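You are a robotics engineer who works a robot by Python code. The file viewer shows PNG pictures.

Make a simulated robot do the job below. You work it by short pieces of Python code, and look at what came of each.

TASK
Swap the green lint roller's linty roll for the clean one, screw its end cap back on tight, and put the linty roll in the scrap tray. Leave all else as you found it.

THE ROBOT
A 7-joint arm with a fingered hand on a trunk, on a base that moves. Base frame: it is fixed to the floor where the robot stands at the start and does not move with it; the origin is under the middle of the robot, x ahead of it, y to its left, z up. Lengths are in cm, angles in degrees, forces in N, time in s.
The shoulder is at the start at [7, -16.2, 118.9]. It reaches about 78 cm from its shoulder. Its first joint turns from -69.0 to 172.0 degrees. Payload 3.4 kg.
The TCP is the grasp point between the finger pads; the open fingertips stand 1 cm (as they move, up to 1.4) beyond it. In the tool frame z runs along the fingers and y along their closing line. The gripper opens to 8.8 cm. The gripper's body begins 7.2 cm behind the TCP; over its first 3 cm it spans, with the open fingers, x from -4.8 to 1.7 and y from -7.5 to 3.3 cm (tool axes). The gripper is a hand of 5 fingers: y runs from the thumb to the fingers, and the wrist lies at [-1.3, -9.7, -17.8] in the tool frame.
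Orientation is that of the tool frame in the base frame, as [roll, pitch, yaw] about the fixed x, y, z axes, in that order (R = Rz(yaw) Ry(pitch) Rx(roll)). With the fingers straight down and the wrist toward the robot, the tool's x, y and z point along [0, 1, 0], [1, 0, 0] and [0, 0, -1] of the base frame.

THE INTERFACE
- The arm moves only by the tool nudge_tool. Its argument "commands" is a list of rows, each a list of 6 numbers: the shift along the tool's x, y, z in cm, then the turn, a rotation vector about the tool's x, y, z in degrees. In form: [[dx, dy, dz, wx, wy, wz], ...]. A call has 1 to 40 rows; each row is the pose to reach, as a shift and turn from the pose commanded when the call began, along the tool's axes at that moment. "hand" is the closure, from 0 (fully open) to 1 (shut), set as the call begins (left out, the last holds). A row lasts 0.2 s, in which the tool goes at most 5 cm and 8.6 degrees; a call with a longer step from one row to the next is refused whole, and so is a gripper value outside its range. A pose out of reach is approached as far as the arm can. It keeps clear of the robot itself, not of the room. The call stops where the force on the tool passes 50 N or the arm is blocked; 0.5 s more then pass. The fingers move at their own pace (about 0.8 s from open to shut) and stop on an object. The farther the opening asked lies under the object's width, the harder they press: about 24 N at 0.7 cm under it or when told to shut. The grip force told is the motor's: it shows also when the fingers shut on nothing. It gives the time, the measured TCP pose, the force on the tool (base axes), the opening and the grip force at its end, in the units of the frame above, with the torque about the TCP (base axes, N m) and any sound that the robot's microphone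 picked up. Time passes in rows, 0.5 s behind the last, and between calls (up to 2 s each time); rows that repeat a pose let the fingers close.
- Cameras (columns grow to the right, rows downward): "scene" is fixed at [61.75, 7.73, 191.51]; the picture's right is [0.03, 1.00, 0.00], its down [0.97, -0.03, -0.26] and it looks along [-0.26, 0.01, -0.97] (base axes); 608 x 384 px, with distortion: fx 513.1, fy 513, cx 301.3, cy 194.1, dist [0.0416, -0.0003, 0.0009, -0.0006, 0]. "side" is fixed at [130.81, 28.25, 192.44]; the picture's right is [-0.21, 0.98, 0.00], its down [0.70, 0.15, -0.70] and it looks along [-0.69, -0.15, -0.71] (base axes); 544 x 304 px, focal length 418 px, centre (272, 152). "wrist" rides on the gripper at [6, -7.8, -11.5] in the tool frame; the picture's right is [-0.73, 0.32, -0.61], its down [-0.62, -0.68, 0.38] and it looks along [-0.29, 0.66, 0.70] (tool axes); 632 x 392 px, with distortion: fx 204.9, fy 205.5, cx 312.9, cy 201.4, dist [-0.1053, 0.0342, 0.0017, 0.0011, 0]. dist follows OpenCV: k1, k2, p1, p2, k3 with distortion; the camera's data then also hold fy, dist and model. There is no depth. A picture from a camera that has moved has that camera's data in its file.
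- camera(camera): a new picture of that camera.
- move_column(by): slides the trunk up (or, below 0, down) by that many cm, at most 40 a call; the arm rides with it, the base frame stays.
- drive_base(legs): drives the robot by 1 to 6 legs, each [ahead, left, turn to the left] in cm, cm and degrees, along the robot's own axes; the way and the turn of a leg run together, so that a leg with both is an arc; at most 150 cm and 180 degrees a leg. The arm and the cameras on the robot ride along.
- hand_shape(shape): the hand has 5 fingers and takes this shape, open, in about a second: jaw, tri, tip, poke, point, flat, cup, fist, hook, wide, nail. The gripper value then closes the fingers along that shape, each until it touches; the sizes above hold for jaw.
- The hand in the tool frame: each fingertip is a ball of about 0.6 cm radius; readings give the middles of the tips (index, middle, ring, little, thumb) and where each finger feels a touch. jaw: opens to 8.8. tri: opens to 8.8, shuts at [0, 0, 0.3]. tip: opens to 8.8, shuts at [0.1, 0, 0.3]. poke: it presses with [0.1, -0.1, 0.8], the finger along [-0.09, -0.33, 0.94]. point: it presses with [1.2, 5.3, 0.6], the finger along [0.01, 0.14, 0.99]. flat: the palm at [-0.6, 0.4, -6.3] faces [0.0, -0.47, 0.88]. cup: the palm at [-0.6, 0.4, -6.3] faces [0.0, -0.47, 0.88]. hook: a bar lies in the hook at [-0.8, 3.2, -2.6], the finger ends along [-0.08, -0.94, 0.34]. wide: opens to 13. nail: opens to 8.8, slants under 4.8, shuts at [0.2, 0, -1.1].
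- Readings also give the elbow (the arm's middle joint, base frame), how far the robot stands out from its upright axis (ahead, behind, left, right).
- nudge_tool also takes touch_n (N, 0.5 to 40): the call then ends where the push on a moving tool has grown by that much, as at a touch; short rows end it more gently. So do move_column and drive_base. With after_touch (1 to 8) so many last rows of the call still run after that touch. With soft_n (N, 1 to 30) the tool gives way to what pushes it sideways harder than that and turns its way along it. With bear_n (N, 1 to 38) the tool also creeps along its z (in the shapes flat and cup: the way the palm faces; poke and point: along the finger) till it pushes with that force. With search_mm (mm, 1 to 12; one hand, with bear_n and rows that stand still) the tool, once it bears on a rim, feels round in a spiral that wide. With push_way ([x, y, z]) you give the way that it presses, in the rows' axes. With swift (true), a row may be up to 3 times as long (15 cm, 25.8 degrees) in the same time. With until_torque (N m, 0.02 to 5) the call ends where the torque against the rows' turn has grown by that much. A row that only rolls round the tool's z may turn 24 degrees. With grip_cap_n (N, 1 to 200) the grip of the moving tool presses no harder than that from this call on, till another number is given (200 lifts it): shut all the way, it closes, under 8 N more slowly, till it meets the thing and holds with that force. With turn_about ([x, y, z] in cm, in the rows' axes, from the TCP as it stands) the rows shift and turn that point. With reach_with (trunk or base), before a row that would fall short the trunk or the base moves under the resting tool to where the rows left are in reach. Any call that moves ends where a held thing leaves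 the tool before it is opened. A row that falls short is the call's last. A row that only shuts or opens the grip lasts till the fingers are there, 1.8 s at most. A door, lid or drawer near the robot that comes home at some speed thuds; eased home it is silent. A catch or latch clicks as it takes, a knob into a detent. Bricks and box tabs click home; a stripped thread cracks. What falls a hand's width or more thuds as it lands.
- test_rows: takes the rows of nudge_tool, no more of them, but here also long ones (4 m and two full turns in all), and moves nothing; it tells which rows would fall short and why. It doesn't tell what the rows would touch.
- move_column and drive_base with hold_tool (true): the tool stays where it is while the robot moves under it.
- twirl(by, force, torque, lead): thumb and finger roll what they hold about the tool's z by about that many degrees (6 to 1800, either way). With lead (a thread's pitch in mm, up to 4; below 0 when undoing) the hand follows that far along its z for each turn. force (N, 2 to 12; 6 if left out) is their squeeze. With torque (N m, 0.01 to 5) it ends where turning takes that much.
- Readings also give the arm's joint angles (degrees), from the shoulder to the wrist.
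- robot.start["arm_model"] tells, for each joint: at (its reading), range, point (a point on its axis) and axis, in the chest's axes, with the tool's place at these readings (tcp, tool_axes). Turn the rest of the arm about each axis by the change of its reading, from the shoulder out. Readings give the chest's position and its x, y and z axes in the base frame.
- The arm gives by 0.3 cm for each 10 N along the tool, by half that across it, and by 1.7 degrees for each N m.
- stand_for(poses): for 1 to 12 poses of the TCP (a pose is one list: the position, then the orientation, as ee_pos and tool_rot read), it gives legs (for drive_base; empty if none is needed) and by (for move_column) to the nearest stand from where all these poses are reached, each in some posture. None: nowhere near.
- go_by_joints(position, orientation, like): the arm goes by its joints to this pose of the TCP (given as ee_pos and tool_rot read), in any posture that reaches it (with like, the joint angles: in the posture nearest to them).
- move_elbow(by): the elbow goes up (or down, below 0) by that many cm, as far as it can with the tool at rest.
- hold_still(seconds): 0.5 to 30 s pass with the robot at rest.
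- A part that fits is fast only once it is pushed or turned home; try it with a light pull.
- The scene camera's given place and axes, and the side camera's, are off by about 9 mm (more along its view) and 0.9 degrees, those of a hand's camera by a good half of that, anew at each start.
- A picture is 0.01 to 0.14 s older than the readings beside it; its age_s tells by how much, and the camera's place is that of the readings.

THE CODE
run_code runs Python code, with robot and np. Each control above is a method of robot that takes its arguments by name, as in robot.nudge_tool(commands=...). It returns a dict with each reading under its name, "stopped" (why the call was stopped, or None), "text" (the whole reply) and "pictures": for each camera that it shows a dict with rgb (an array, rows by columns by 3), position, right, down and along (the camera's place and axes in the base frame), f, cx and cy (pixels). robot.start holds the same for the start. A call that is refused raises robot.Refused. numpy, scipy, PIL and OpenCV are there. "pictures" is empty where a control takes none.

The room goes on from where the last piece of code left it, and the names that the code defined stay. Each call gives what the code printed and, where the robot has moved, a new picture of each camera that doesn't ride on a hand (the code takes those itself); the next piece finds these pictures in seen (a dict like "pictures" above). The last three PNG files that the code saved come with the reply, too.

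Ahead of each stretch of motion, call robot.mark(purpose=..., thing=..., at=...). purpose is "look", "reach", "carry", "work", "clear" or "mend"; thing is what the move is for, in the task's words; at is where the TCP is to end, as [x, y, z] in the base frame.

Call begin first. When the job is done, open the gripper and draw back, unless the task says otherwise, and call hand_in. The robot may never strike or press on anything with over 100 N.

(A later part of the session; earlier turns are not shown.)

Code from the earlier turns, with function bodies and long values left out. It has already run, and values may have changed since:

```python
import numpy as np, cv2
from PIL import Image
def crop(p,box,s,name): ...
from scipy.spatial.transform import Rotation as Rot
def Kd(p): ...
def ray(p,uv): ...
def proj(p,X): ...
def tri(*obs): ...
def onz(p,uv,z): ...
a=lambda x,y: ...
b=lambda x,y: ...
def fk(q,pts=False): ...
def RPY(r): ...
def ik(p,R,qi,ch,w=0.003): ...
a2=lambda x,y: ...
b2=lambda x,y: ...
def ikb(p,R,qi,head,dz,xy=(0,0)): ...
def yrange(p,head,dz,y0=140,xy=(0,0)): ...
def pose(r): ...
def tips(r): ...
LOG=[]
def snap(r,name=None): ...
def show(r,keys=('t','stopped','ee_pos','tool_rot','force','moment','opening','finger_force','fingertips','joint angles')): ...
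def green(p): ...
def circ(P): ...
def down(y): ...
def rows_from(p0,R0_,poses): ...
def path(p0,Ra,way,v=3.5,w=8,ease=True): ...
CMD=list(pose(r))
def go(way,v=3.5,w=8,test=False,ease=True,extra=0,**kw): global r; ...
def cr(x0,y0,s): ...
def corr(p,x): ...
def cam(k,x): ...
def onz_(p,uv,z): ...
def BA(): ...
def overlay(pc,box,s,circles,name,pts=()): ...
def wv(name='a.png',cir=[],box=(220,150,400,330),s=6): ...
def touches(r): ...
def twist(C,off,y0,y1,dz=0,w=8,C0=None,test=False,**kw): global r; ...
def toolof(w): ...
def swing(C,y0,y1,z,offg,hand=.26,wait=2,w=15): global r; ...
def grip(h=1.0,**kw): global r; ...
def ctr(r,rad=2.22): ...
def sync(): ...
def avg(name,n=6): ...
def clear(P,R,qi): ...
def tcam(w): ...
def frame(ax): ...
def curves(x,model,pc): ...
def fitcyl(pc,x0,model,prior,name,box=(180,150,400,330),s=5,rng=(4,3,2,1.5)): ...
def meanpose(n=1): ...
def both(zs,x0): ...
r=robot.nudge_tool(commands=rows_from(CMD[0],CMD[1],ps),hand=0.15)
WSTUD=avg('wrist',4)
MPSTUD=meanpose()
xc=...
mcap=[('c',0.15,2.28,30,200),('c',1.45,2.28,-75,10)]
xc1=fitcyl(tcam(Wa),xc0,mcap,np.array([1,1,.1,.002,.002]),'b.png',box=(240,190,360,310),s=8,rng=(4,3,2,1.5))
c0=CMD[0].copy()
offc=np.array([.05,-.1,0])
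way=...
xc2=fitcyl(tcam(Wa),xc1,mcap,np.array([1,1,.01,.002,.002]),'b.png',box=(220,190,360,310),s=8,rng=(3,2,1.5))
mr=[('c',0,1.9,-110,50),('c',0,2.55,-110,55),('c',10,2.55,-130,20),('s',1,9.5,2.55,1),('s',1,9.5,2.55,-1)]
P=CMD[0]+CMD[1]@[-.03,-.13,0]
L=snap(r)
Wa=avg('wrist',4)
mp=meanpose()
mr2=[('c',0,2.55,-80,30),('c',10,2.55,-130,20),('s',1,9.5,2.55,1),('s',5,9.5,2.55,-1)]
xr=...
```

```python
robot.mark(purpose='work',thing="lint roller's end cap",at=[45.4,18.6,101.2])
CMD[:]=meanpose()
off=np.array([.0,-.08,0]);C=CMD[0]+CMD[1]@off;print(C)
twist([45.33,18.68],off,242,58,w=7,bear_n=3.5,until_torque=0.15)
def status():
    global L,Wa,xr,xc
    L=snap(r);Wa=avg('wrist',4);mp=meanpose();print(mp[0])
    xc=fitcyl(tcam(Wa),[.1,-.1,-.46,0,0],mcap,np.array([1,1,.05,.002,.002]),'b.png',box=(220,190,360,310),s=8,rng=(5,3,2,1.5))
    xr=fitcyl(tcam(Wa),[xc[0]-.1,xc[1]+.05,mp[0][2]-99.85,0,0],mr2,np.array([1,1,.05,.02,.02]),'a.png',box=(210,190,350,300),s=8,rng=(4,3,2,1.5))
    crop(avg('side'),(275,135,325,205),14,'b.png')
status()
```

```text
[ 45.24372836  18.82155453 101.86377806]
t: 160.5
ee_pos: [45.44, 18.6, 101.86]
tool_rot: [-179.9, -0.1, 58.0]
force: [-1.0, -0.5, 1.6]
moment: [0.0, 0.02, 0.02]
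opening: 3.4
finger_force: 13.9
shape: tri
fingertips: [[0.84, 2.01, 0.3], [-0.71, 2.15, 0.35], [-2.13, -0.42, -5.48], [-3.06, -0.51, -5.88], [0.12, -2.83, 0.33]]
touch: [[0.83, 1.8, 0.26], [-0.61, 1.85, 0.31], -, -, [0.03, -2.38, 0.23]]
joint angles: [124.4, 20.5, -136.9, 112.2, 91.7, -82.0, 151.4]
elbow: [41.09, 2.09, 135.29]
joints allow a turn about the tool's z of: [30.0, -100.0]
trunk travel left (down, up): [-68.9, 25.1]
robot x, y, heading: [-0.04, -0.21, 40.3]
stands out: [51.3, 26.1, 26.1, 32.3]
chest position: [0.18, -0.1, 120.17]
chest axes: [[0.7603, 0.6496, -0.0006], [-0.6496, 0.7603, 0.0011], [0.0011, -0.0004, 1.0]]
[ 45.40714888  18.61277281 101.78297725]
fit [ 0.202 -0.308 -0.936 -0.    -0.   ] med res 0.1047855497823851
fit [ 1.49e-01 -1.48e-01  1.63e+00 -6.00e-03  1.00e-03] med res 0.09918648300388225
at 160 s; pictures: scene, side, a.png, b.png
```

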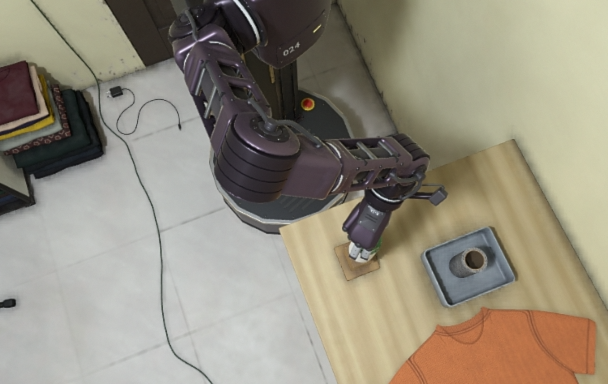

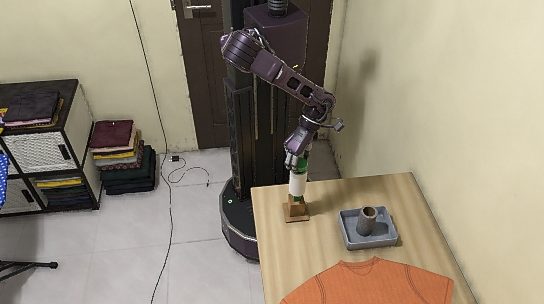

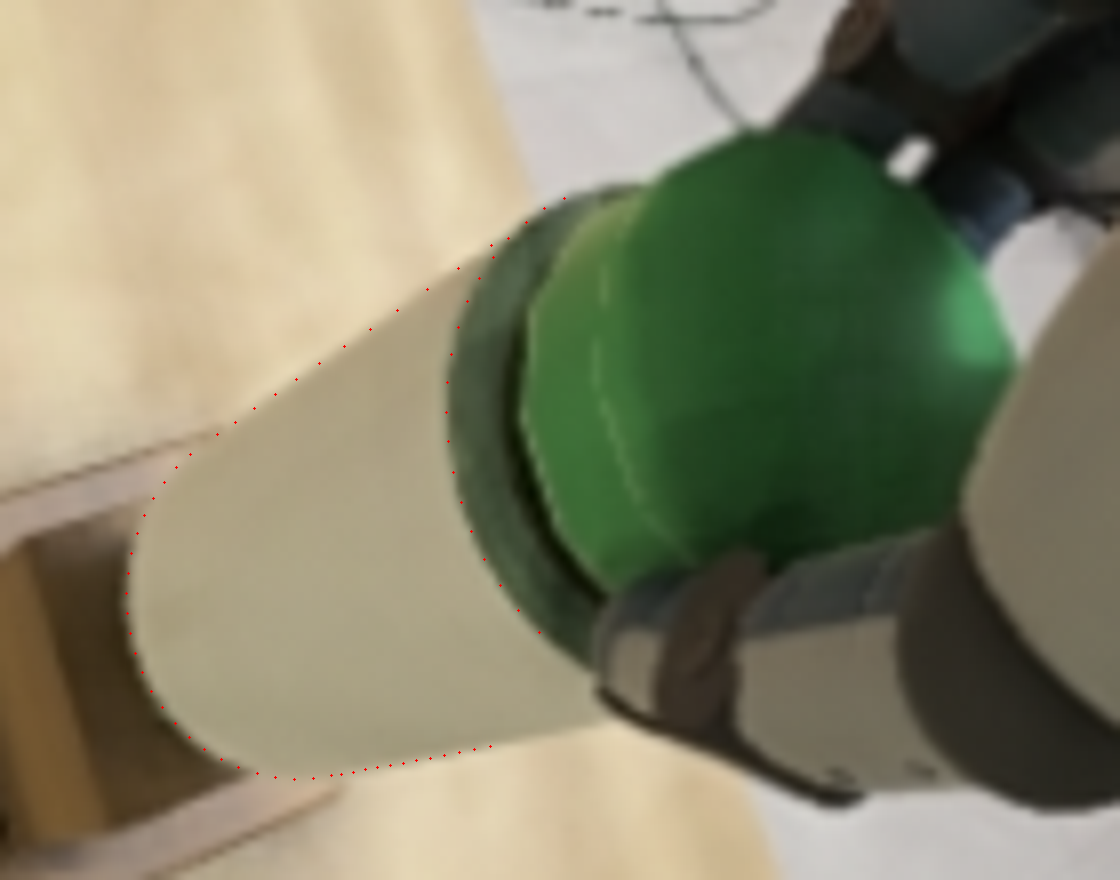

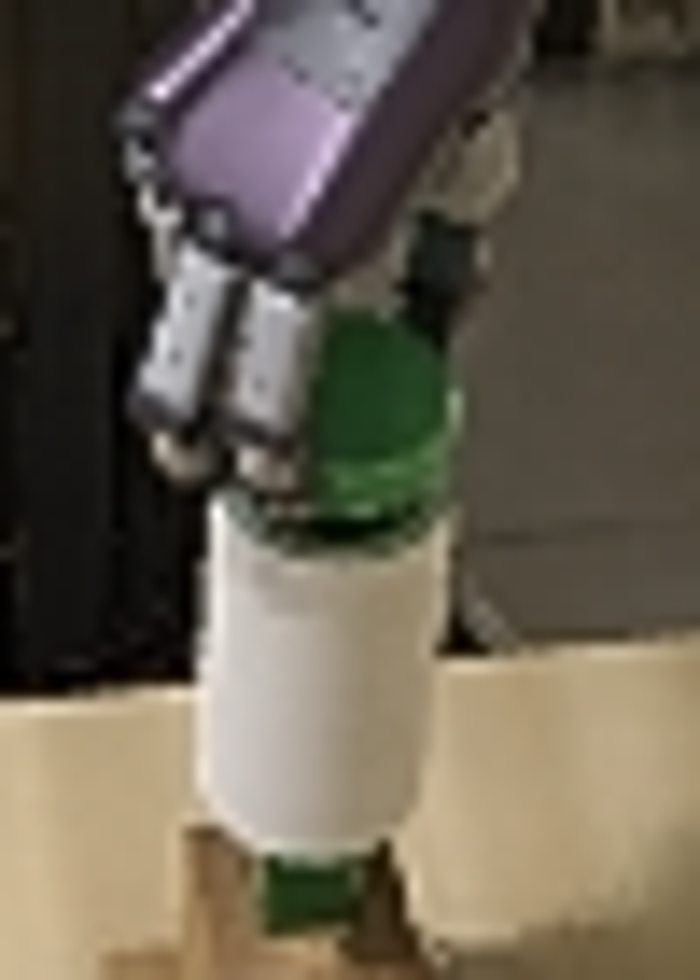

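```python
def cz(p,box,s): return np.array(Image.fromarray(p['rgb']).crop(box).resize(((box[2]-box[0])*s,(box[3]-box[1])*s),Image.BICUBIC))
Da=avg('side',10)
bx=(286,154,312,182)
Image.fromarray(np.vstack([np.hstack([cz(p_,bx,16) for p_ in (LOG[19]['d'],LOG[18]['d'],LOG[0]['d'])]),np.hstack([cz(p_,bx,16) for p_ in (Da,LOG[-2]['d'],LOG[-3]['d'])])])).save('a.png')
bx=(255,195,345,280)
Image.fromarray(np.vstack([np.hstack([cz(p_,bx,6) for p_ in (LOG[19]['w'],LOG[18]['w'])]),np.hstack([cz(p_,bx,6) for p_ in (Wa,LOG[-2]['w'])])])).save('b.png')
z=MPSTUD[0][2]
xa=fitcyl(tcam(WSTUD),[.2,.1,z-99.85,0,0],[('c',0,1.9,0,360),('c',0,2.55,0,360),('c',10,2.55,-130,20)],np.array([1,1,.01,.01,.01]),'c.png',box=(240,205,320,285),s=12,rng=(3,2,1.5))
xb=fitcyl(tcam(WSTUD),[xa[0],xa[1],z-100.0,0,0],[('c',0,1.47,-130,60)],np.array([1,1,.01,.001,.001]),'c.png',box=(240,205,320,285),s=12,rng=(2,1.5))
print(MPSTUD[0])
```

```text
fit [ 0.3    0.168  3.641 -0.006  0.015] med res 0.19949417456188986
fit [0.181 0.321 3.849 0.    0.   ] med res 0.17999558348345418
[ 45.5527124   18.56156648 103.8503828 ]
at 160 s; pictures: a.png, b.png, c.png
```

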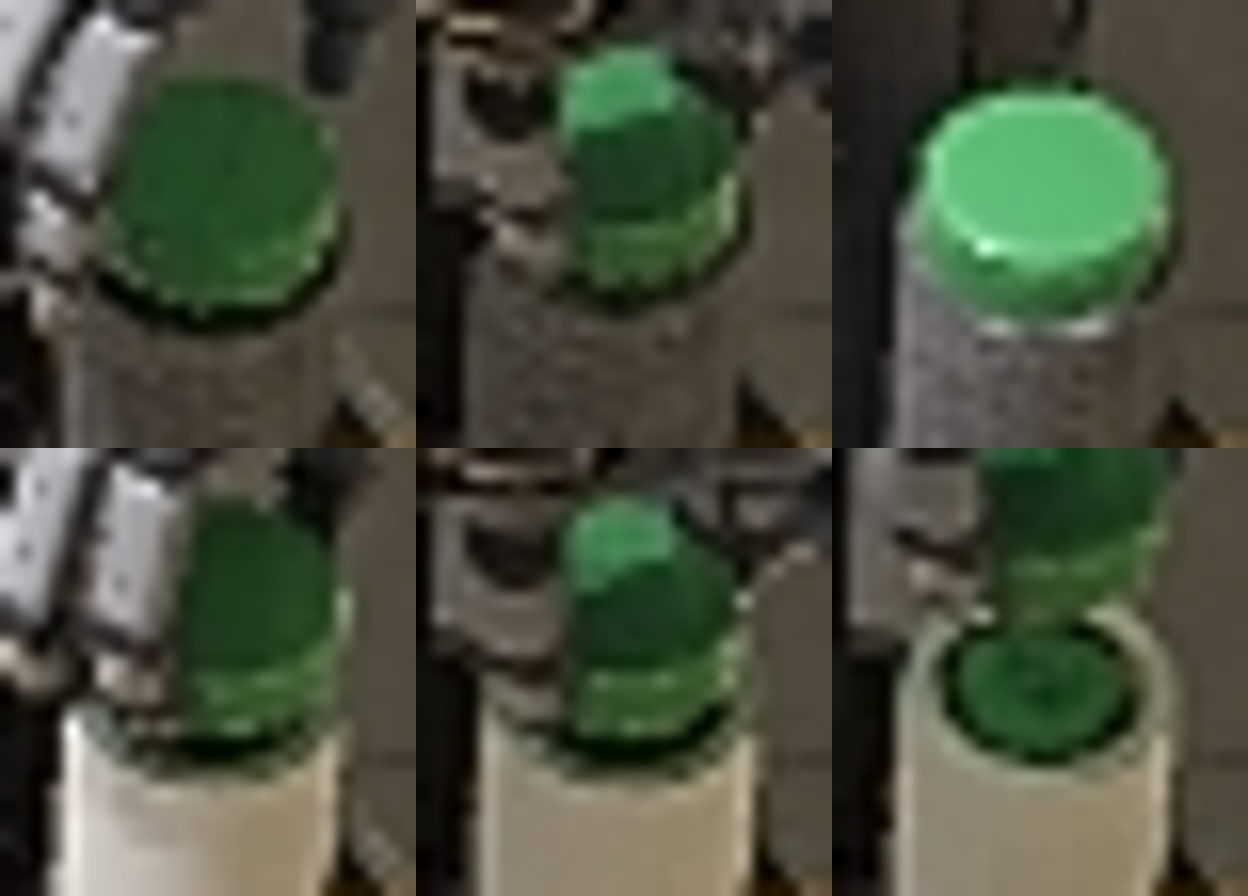

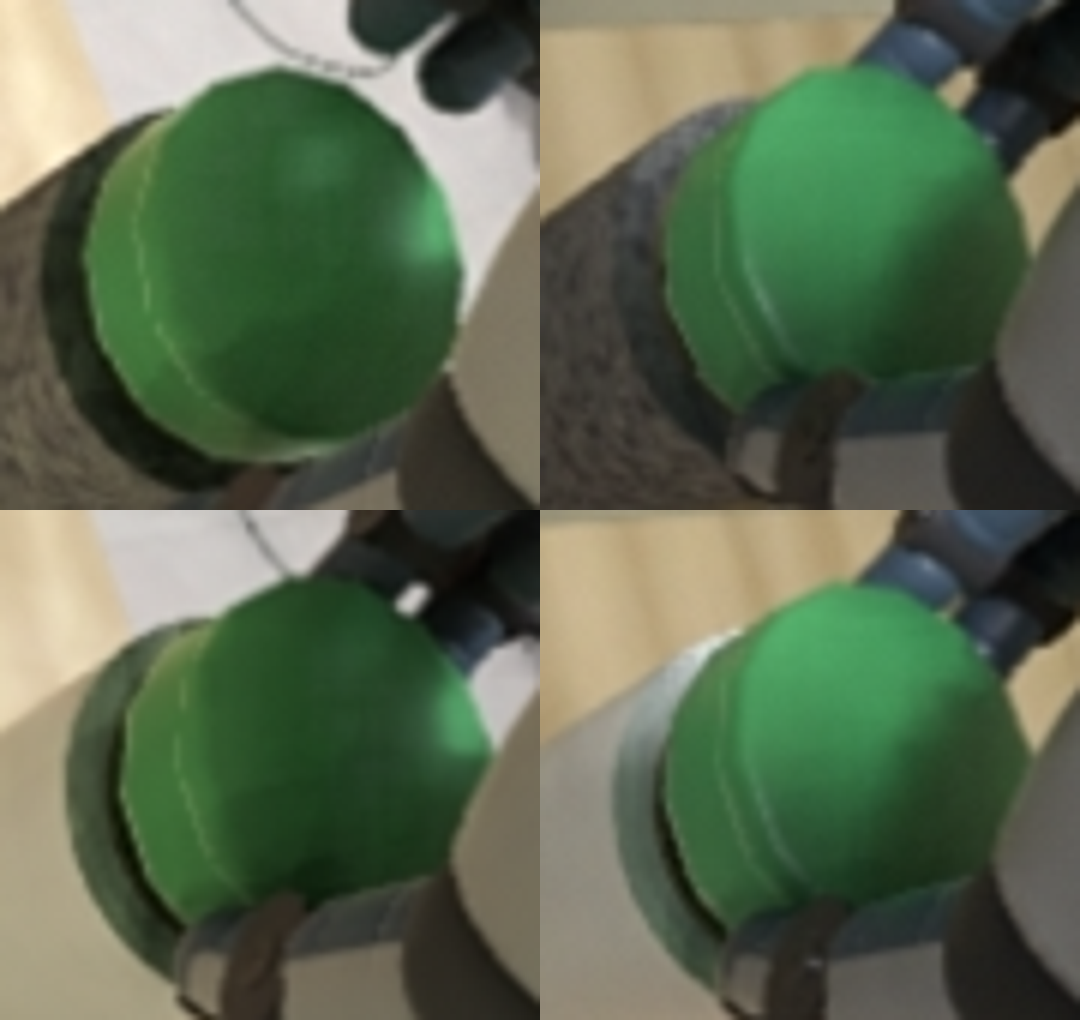

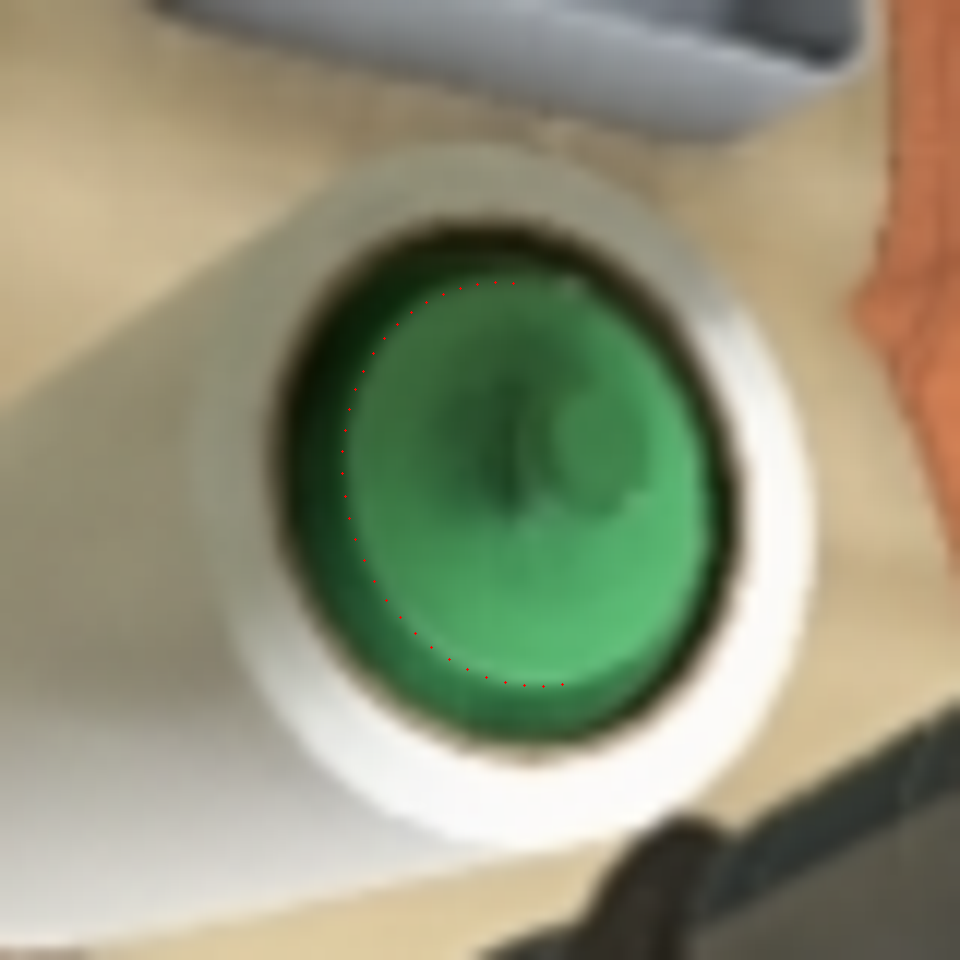

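```python
CMD[:]=meanpose()
go([(CMD[0]+[0,0,.45],CMD[1])],v=.25,ease=False,extra=3)
status()
```

```text
t: 161.5
ee_pos: [45.48, 18.57, 102.22]
tool_rot: [-180.0, -0.1, 57.9]
force: [-0.6, -0.2, -0.3]
mean force: [0.29, -0.32, -0.3]
moment: [0.02, 0.03, -0.02]
opening: 3.4
finger_force: 13.7
shape: tri
fingertips: [[0.84, 2.01, 0.3], [-0.72, 2.2, 0.43], [-2.13, -0.42, -5.48], [-3.06, -0.51, -5.88], [0.12, -2.83, 0.33]]
touch: [[0.88, 1.79, 0.24], [-0.61, 1.93, 0.22], -, -, [0.11, -2.37, 0.06]]
joint angles: [127.4, 17.8, -140.8, 112.1, 94.4, -77.9, 150.6]
elbow: [40.17, 2.7, 137.15]
joints allow a turn about the tool's z of: [30.0, -100.0]
trunk travel left (down, up): [-68.9, 25.1]
robot x, y, heading: [-0.04, -0.21, 40.3]
stands out: [51.4, 26.1, 26.1, 30.9]
chest position: [0.18, -0.17, 120.5]
chest axes: [[0.7603, 0.6496, -0.0009], [-0.6496, 0.7603, 0.0012], [0.0014, -0.0003, 1.0]]
[ 45.44981943  18.5510817  102.16112237]
fit [ 0.204 -0.281 -0.875  0.     0.   ] med res 0.10803675920320006
fit [ 0.135 -0.171  2.033 -0.004  0.   ] med res 0.08181437392554979
at 162 s; pictures: scene, side, a.png, b.png
```

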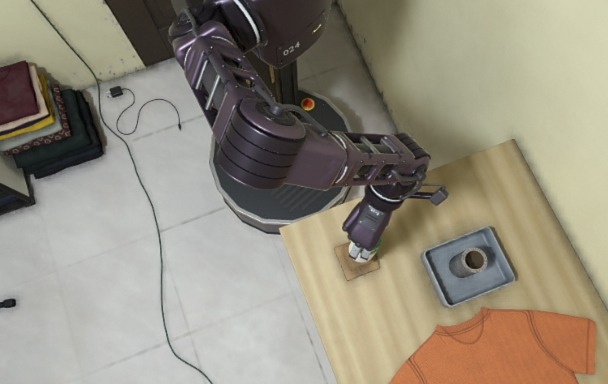

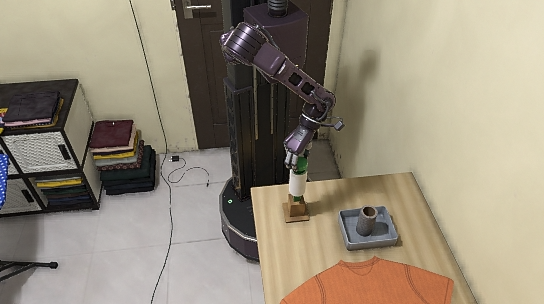

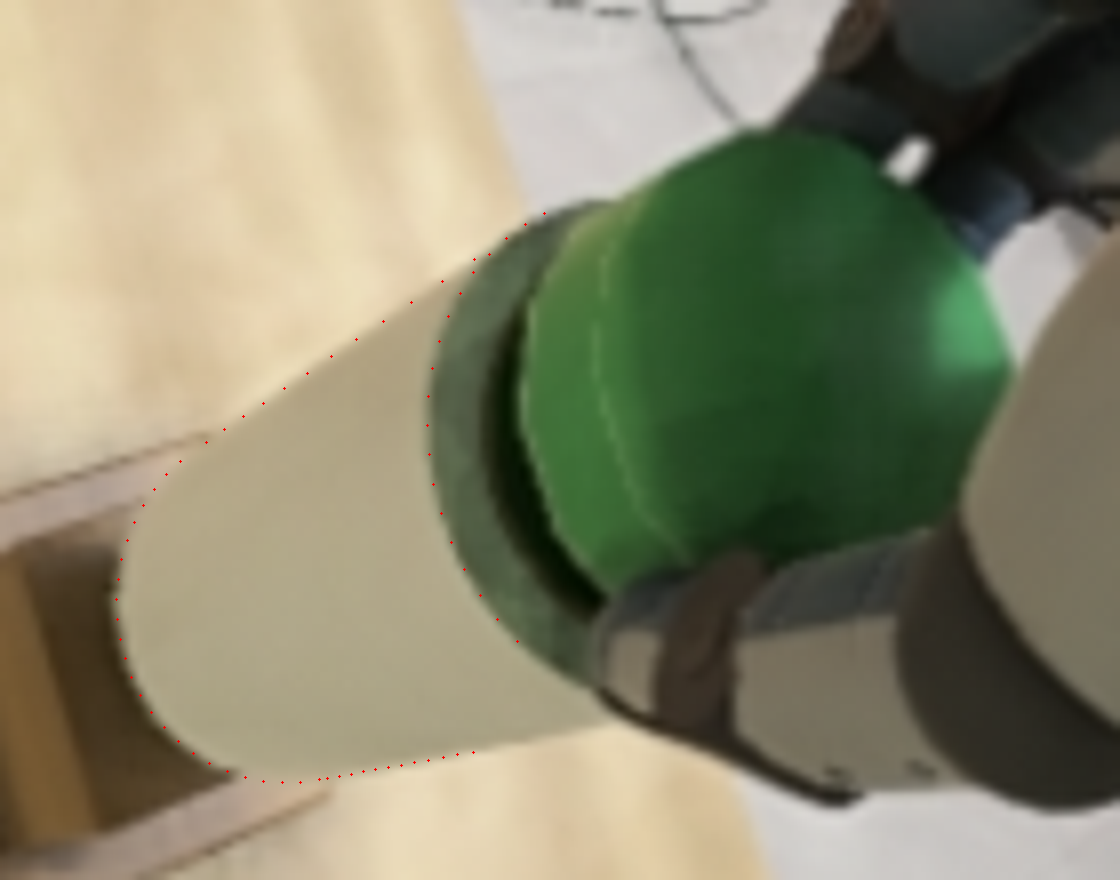

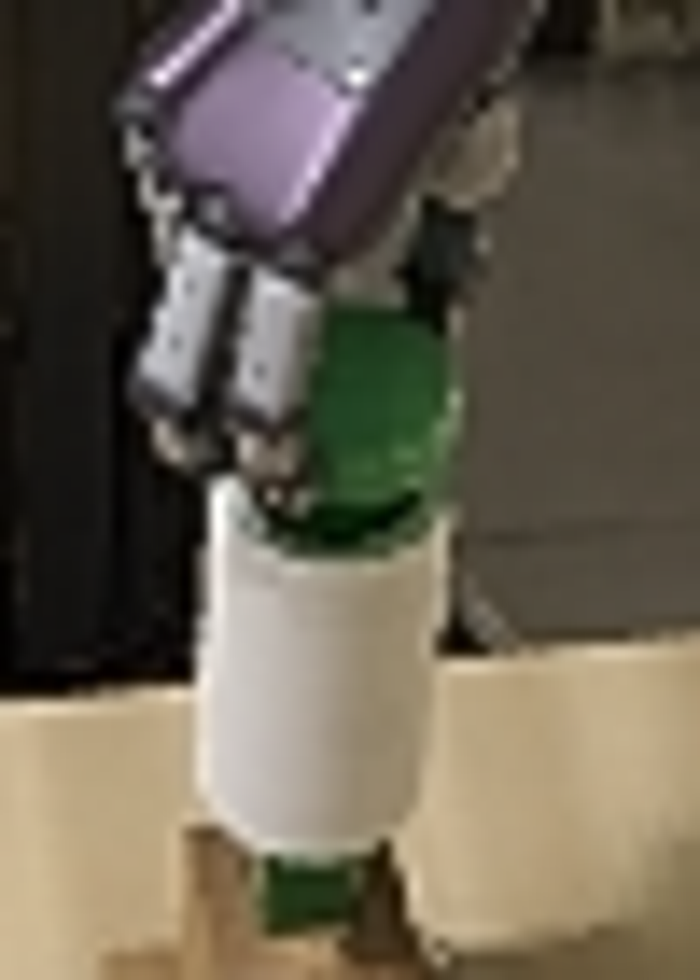

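```python
import io,contextlib
def both2(w,zt,name=('c.png','b.png')):
    with contextlib.redirect_stdout(io.StringIO()) as f:
        best=None
        pc=tcam(w)
        xc=fitcyl(pc,[.3,-.3,-.7,0,0],mcap,np.array([1,1,.5,.002,.002]),name[0],box=(220,190,360,310),s=8,rng=(6,4,3,2,1.5))
        xr=fitcyl(pc,[xc[0],xc[1],zt-100.15,0,0],mr2,np.array([1,1,.3,.02,.02]),name[1],box=(210,190,350,300),s=8,rng=(4,3,2,1.5))
    res=[round(float(l.split()[-1]),2) for l in f.getvalue().strip().split('\n')]
    return xc,xr,res
for i in (3,8,11,14,17,19,7,9,12,15,16,18,len(LOG)-4,len(LOG)-3,len(LOG)-2,len(LOG)-1):
    l=LOG[i];xc,xr,res=both2(l['w'],l['r']['ee_pos'][2]);R_=pose(l['r'])[1]
    d=xc[:3]-xr[:3];d[:2]-=xr[3:5]*d[2]
    print(i,l['r']['tool_rot'][2],xc[:3].round(2),xr.round(3),'d',d.round(2),'base',(R_@d)[:2].round(2),res)
```

```text
3 50.1 [0.28 0.11 0.05] [ 2.830e-01  1.420e-01  1.695e+00 -6.000e-03 -1.000e-03] d [-0.01 -0.03 -1.64] base [-0.04  0.01] [0.14, 0.1]
8 55.1 [ 0.35 -0.32 -0.56] [ 0.356 -0.252  1.24  -0.006 -0.   ] d [-0.01 -0.06 -1.8 ] base [-0.06  0.03] [0.14, 0.1]
11 55.3 [ 0.25 -0.2  -0.81] [ 0.083 -0.161  0.39  -0.008  0.002] d [ 0.16 -0.03 -1.2 ] base [0.06 0.15] [0.02, 0.1]
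14 54.9 [ 0.39 -0.36 -0.57] [ 0.332 -0.333  1.435 -0.004  0.003] d [ 0.05 -0.03 -2.01] base [0.02 0.05] [0.16, 0.09]
17 54.5 [ 0.31 -0.4  -0.54] [ 0.265 -0.403  1.518  0.002  0.002] d [ 0.05  0.01 -2.06] base [0.04 0.04] [0.19, 0.1]
19 54.9 [ 0.45 -0.38 -0.57] [ 0.387 -0.358  1.614 -0.004  0.002] d [ 0.05 -0.02 -2.19] base [0.02 0.06] [0.16, 0.09]
7 -125.0 [ 0.47 -0.4  -0.65] [ 0.496 -0.434  1.02  -0.018 -0.012] d [-0.05  0.01 -1.67] base [0.03 0.04] [0.21, 0.1]
9 -125.0 [ 0.37 -0.21 -0.6 ] [ 0.392 -0.223  1.226 -0.009 -0.021] d [-0.04 -0.02 -1.82] base [0.04 0.01] [0.12, 0.11]
12 -125.0 [ 0.51 -0.1  -0.74] [ 0.562 -0.023  1.272 -0.023 -0.017] d [-0.09 -0.11 -2.01] base [0.15 0.  ] [0.1, 0.1]
15 -115.5 [ 0.5  -0.1  -0.75] [ 0.539 -0.051  1.328 -0.015 -0.015] d [-0.07 -0.08 -2.08] base [0.11 0.02] [0.19, 0.1]
16 -115.6 [ 0.5  -0.11 -0.76] [ 0.655 -0.373  1.794 -0.038  0.034] d [-0.25  0.35 -2.55] base [-0.2   0.37] [0.16, 0.2]
18 -115.4 [ 0.14 -0.08 -0.7 ] [ 0.188 -0.045  1.443 -0.018 -0.006] d [-0.09 -0.05 -2.14] base [0.1  0.05] [0.08, 0.12]
44 -118.2 [ 0.11 -0.3  -0.88] [-4.500e-02 -2.130e-01  4.532e+00 -1.000e-03  9.000e-03] d [ 0.15 -0.04 -5.41] base [-0.06 -0.14] [0.12, 0.09]
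45 -117.9 [ 0.09 -0.28 -0.82] [ 0.005 -0.287  1.503 -0.005  0.007] d [ 0.07  0.02 -2.33] base [-0.06 -0.05] [0.05, 0.09]
46 58.0 [ 0.2  -0.31 -0.94] [ 0.155 -0.165  1.592 -0.006  0.002] d [ 0.03 -0.14 -2.53] base [-0.1   0.09] [0.14, 0.1]
47 57.9 [ 0.21 -0.29 -0.9 ] [ 1.390e-01 -1.860e-01  2.005e+00 -4.000e-03  2.000e-03] d [ 0.06 -0.1  -2.9 ] base [-0.06  0.1 ] [0.09, 0.09]
at 162 s; pictures: c.png, b.png
```

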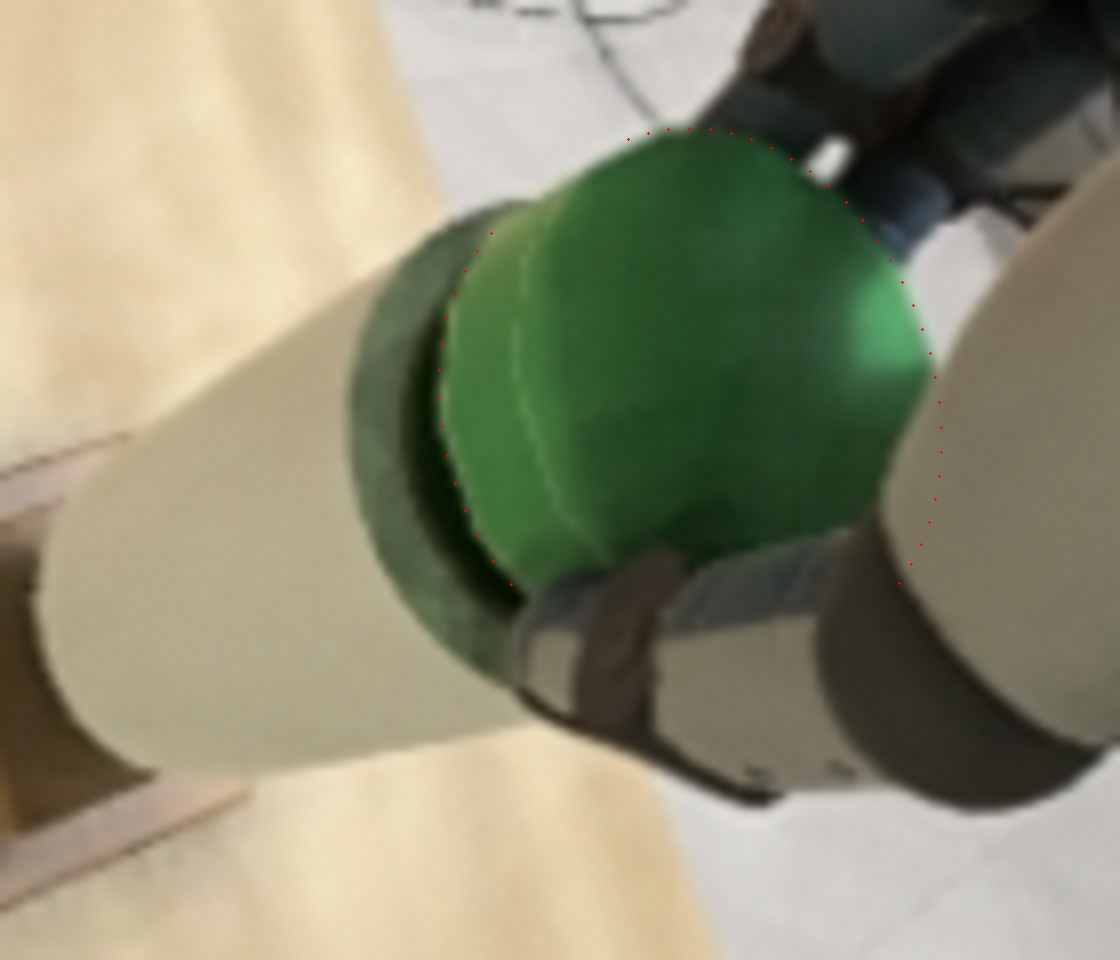

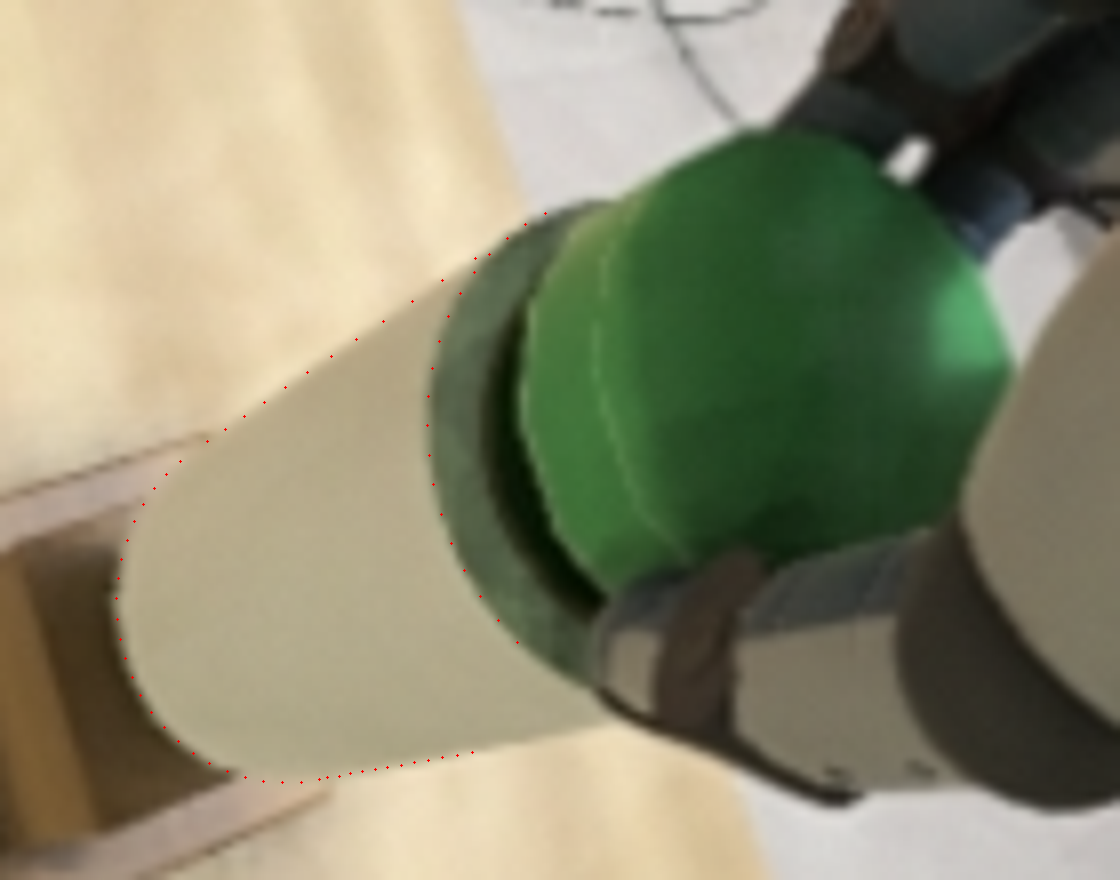

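```python
robot.mark(purpose='mend',thing="lint roller's end cap",at=[45.5,18.5,101.6])
BIAS=np.array([-.015,-.04])
def offs(n=3):
    out=[]
    for k in range(n):
        w=avg('wrist',3);xc,xr,res=both2(w,r['ee_pos'][2],('c.png','a.png'));d=xc[:3]-xr[:3];d[:2]-=BIAS;out.append(np.r_[d,xr[:3],xc[:3]])
    out=np.array(out);print(out.round(3));return out.mean(0)
o=offs()
go([(CMD[0]+CMD[1]@[-o[0],-o[1],.1],CMD[1])],v=.3,ease=False,extra=1)
o=offs()
```

```text
[[ 0.085 -0.07  -2.906  0.137 -0.181  2.016  0.207 -0.291 -0.89 ]
 [ 0.086 -0.077 -2.912  0.137 -0.182  2.013  0.208 -0.299 -0.9  ]
 [ 0.082 -0.068 -2.895  0.14  -0.184  2.006  0.207 -0.292 -0.888]]
t: 162.4
ee_pos: [45.6, 18.48, 102.12]
tool_rot: [-180.0, -0.1, 57.9]
force: [-0.5, 0.0, -0.6]
moment: [-0.04, -0.01, 0.0]
opening: 3.4
finger_force: 13.6
shape: tri
fingertips: [[0.84, 2.01, 0.3], [-0.72, 2.2, 0.43], [-2.13, -0.42, -5.48], [-3.06, -0.51, -5.88], [0.12, -2.83, 0.33]]
touch: [[0.84, 1.81, 0.3], [-0.47, 1.88, 0.32], -, -, [0.06, -2.42, 0.13]]
joint angles: [128.2, 17.0, -142.2, 112.3, 95.1, -76.4, 150.4]
elbow: [39.55, 2.72, 136.98]
joints allow a turn about the tool's z of: [30.0, -100.0]
trunk travel left (down, up): [-68.9, 25.1]
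robot x, y, heading: [-0.04, -0.21, 40.3]
stands out: [51.3, 26.1, 26.1, 30.5]
chest position: [0.09, -0.17, 120.3]
chest axes: [[0.7603, 0.6496, -0.0009], [-0.6496, 0.7603, 0.0013], [0.0015, -0.0003, 1.0]]
[[ 0.041 -0.01  -2.765  0.182 -0.246  1.872  0.209 -0.296 -0.894]
 [ 0.038 -0.006 -2.762  0.181 -0.238  1.883  0.204 -0.284 -0.879]
 [ 0.041 -0.008 -2.764  0.181 -0.239  1.884  0.207 -0.286 -0.88 ]]
at 162 s; pictures: scene, side, c.png, a.png
```

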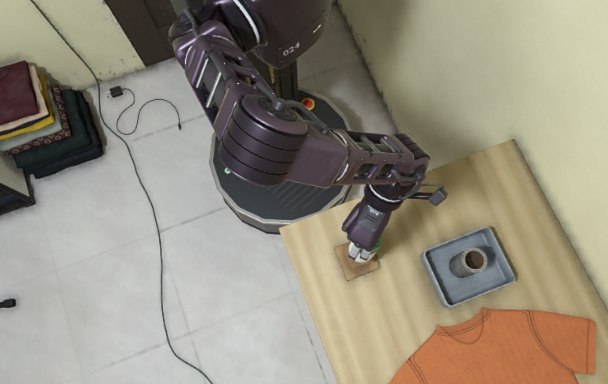

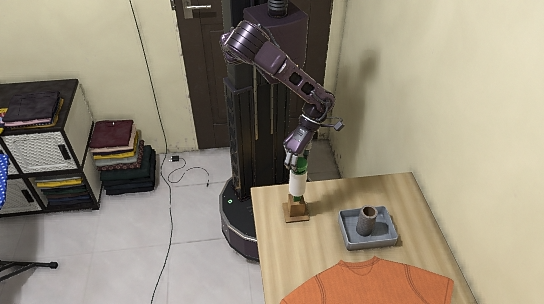

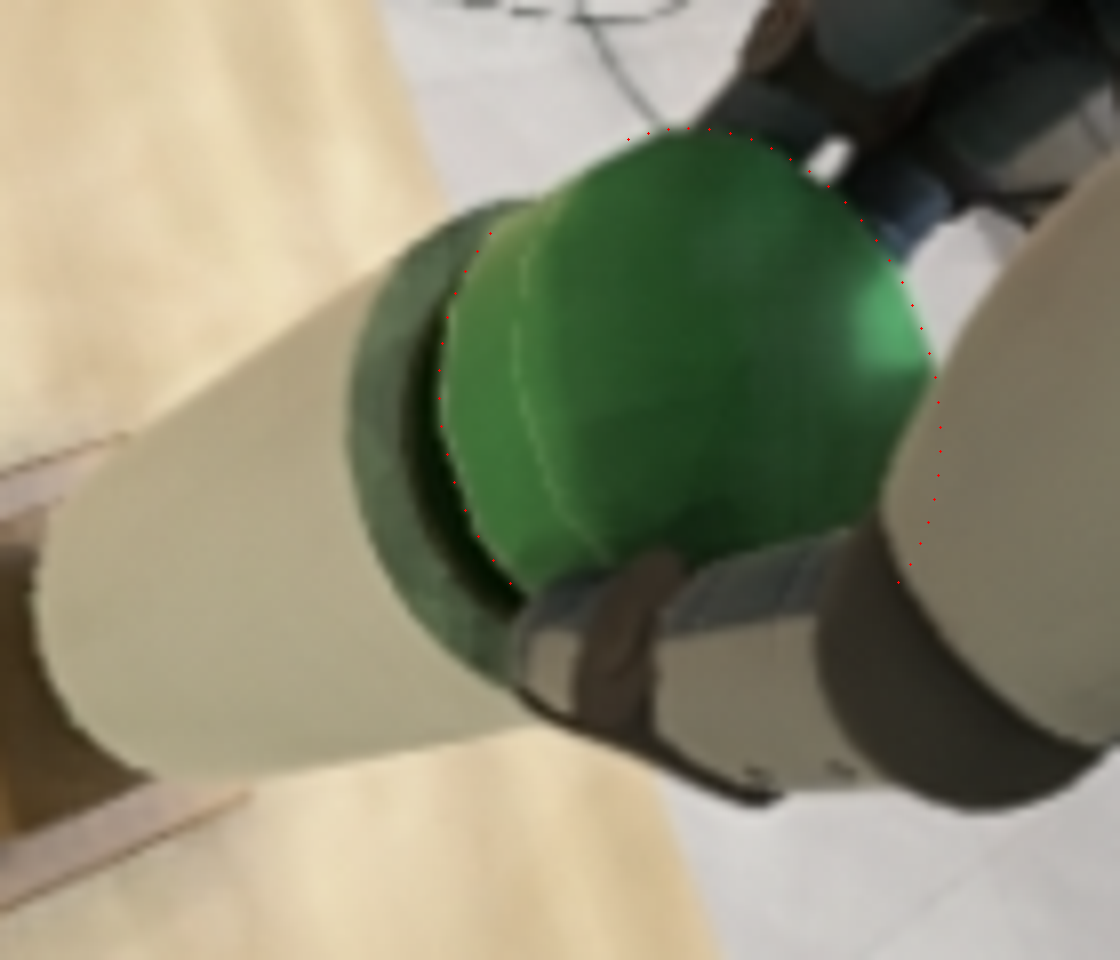

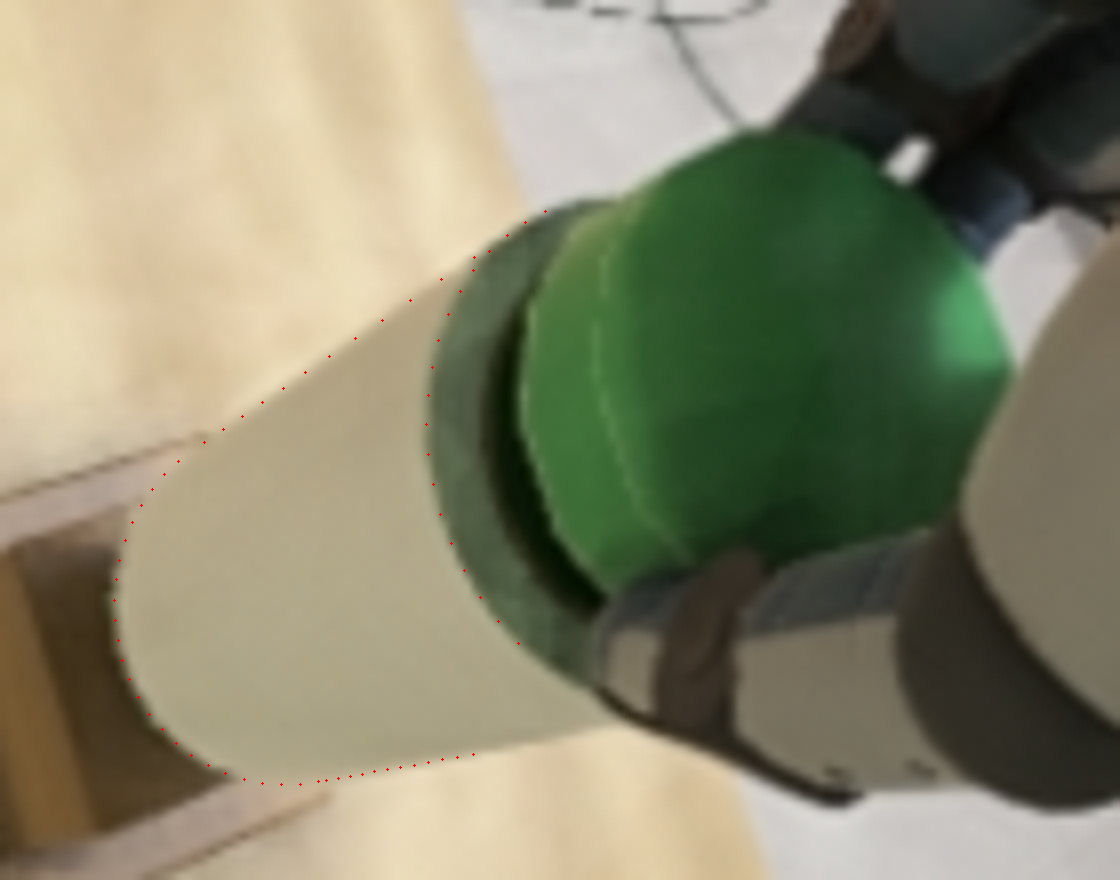

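```python
go([(CMD[0]+CMD[1]@[-.04,0.01,.15],CMD[1]),(CMD[0]+CMD[1]@[-.04,0.01,1.2],CMD[1])],v=.15,ease=False,touch_n=4)
L=snap(r);o=offs(2)
```

```text
t: 164.6
ee_pos: [45.57, 18.46, 101.51]
tool_rot: [179.7, -0.2, 58.0]
force: [0.8, 0.0, 0.5]
moment: [-0.06, -0.1, 0.02]
opening: 3.39
finger_force: 14.6
shape: tri
fingertips: [[0.84, 2.2, 0.36], [-0.86, 2.12, 0.23], [-2.13, -0.42, -5.48], [-3.06, -0.51, -5.88], [0.09, -2.8, 0.31]]
touch: [[0.83, 1.97, 0.31], [-0.57, 1.91, 0.27], -, -, [0.0, -2.42, 0.19]]
joint angles: [127.4, 16.6, -142.5, 112.5, 94.1, -76.2, 151.7]
elbow: [39.7, 3.28, 136.98]
joints allow a turn about the tool's z of: [30.0, -100.0]
trunk travel left (down, up): [-68.9, 25.1]
robot x, y, heading: [-0.04, -0.21, 40.3]
stands out: [51.2, 26.1, 26.1, 30.3]
chest position: [0.08, -0.17, 120.29]
chest axes: [[0.7602, 0.6496, -0.0008], [-0.6496, 0.7602, 0.0012], [0.0014, -0.0003, 1.0]]
stopped in row 8: the force on the tool changed by as much as was asked; the commanded pose now lies on the row's line, as far along as the tool got
[[ 0.416  0.031 -6.839  0.592 -1.322  4.672  0.993 -1.332 -2.167]
 [ 0.154  0.68  -4.463  0.854 -1.975  2.292  0.993 -1.335 -2.171]]
at 165 s; pictures: scene, side, c.png, a.png
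```

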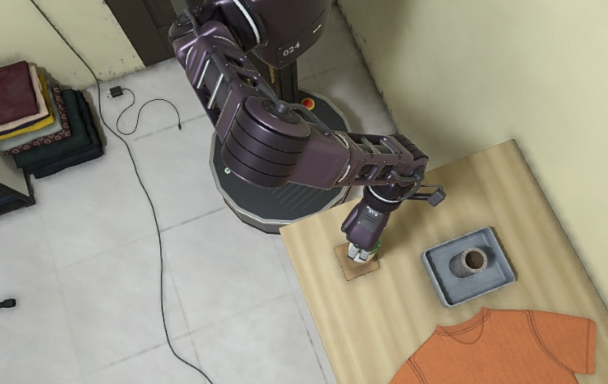

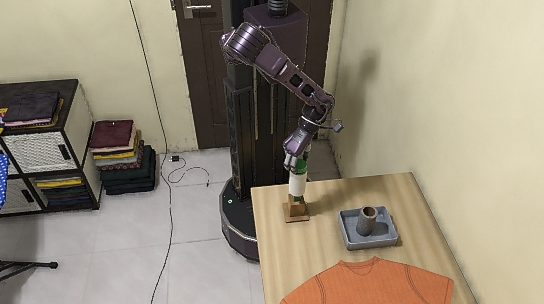

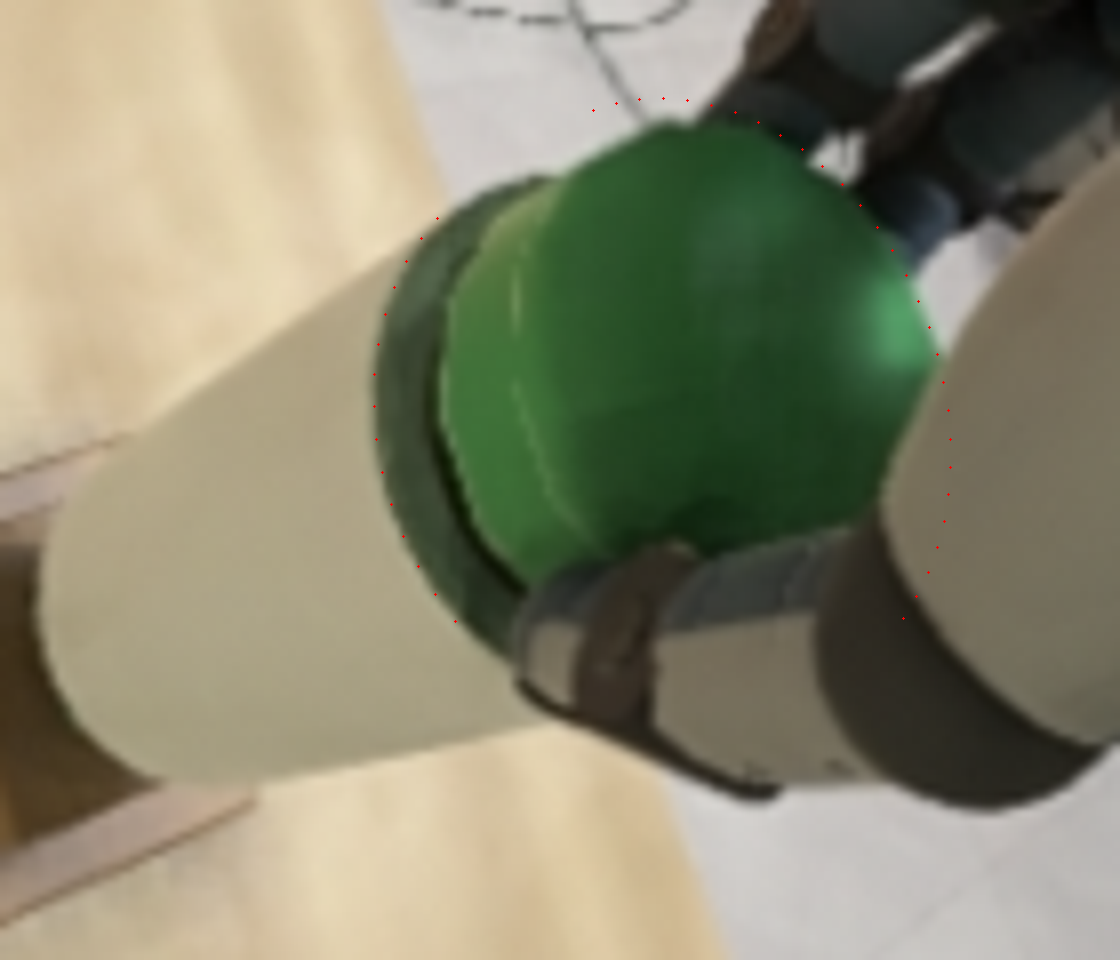

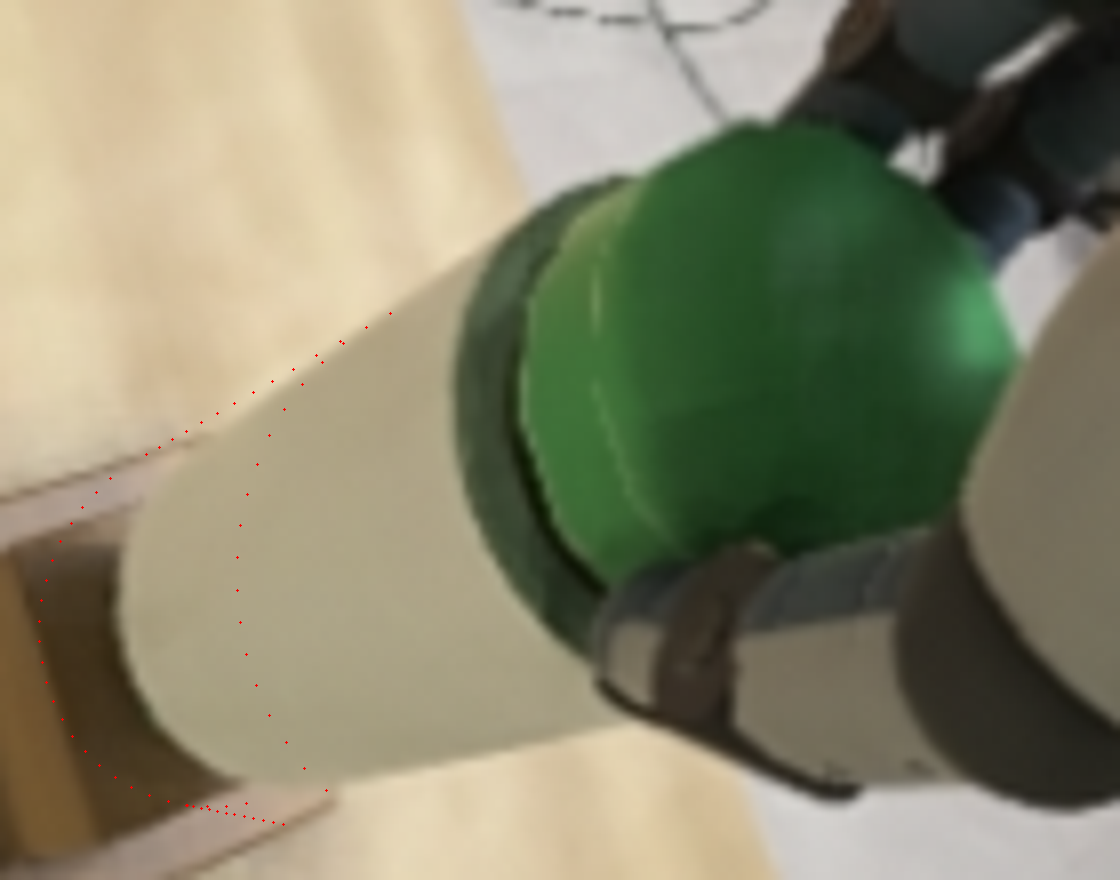

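```python
def both2(w,zt,name=('c.png','b.png'),c0=(.2,-.25,-.85)):
    with contextlib.redirect_stdout(io.StringIO()) as f:
        pc=tcam(w)
        xc=fitcyl(pc,[*c0,0,0],mcap,np.array([1,1,.3,.002,.002]),name[0],box=(220,190,360,310),s=8,rng=(3,3,2,1.5))
        xr=fitcyl(pc,[xc[0],xc[1],zt-100.15,0,0],mr2,np.array([1,1,.3,.02,.02]),name[1],box=(210,190,350,300),s=8,rng=(3,3,2,1.5))
    res=[round(float(l.split()[-1]),2) for l in f.getvalue().strip().split('\n')]
    return xc,xr,res
o=offs(1)
robot.mark(purpose='work',thing="lint roller's end cap",at=[45.4,18.6,101.2])
CMD[:]=meanpose()
off=np.array([.15,-.2,0]);print(CMD[0]+CMD[1]@off)
twist([45.42,18.68],off,58,33,w=5,test=True)
twist([45.42,18.68],off,58,33,w=5,bear_n=3,until_torque=0.15)
L=snap(r);o=offs(1)
```

```text
[[ 0.039 -0.012 -2.267  0.247 -0.268  1.221  0.271 -0.32  -1.045]]
[ 45.44387312  18.56057192 101.50118627]
every row is in reach
fingertips at the last pose, as now bent (base frame): [[47.3, 17.2, 101.0], [45.8, 16.3, 101.1], [43.5, 17.7, 106.9], [42.6, 17.3, 107.3], [44.0, 20.9, 101.1]]
t: 166.1
ee_pos: [45.43, 18.52, 101.33]
tool_rot: [-179.7, 0.6, 33.2]
force: [0.9, -0.8, 2.4]
moment: [-0.12, -0.13, 0.04]
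opening: 3.47
finger_force: 13.9
shape: tri
fingertips: [[0.74, 2.21, 0.28], [-0.83, 2.19, 0.29], [-2.13, -0.42, -5.48], [-3.06, -0.51, -5.88], [0.03, -2.74, 0.2]]
touch: [[0.73, 1.87, 0.33], [-0.59, 1.83, 0.32], -, -, [-0.05, -2.37, 0.01]]
joint angles: [124.3, 13.1, -142.8, 100.6, 110.9, -82.1, 160.6]
elbow: [39.47, 5.28, 135.51]
joints allow a turn about the tool's z of: [10.0, -130.0]
trunk travel left (down, up): [-68.9, 25.1]
robot x, y, heading: [-0.04, -0.21, 40.3]
stands out: [55.7, 26.1, 26.1, 28.3]
chest position: [0.07, -0.17, 120.3]
chest axes: [[0.7603, 0.6496, -0.0008], [-0.6496, 0.7603, 0.0012], [0.0014, -0.0004, 1.0]]
[[ 0.036 -0.12  -2.403  0.229 -0.176  1.276  0.25  -0.336 -1.127]]
at 166 s; pictures: scene, side, c.png, a.png
```

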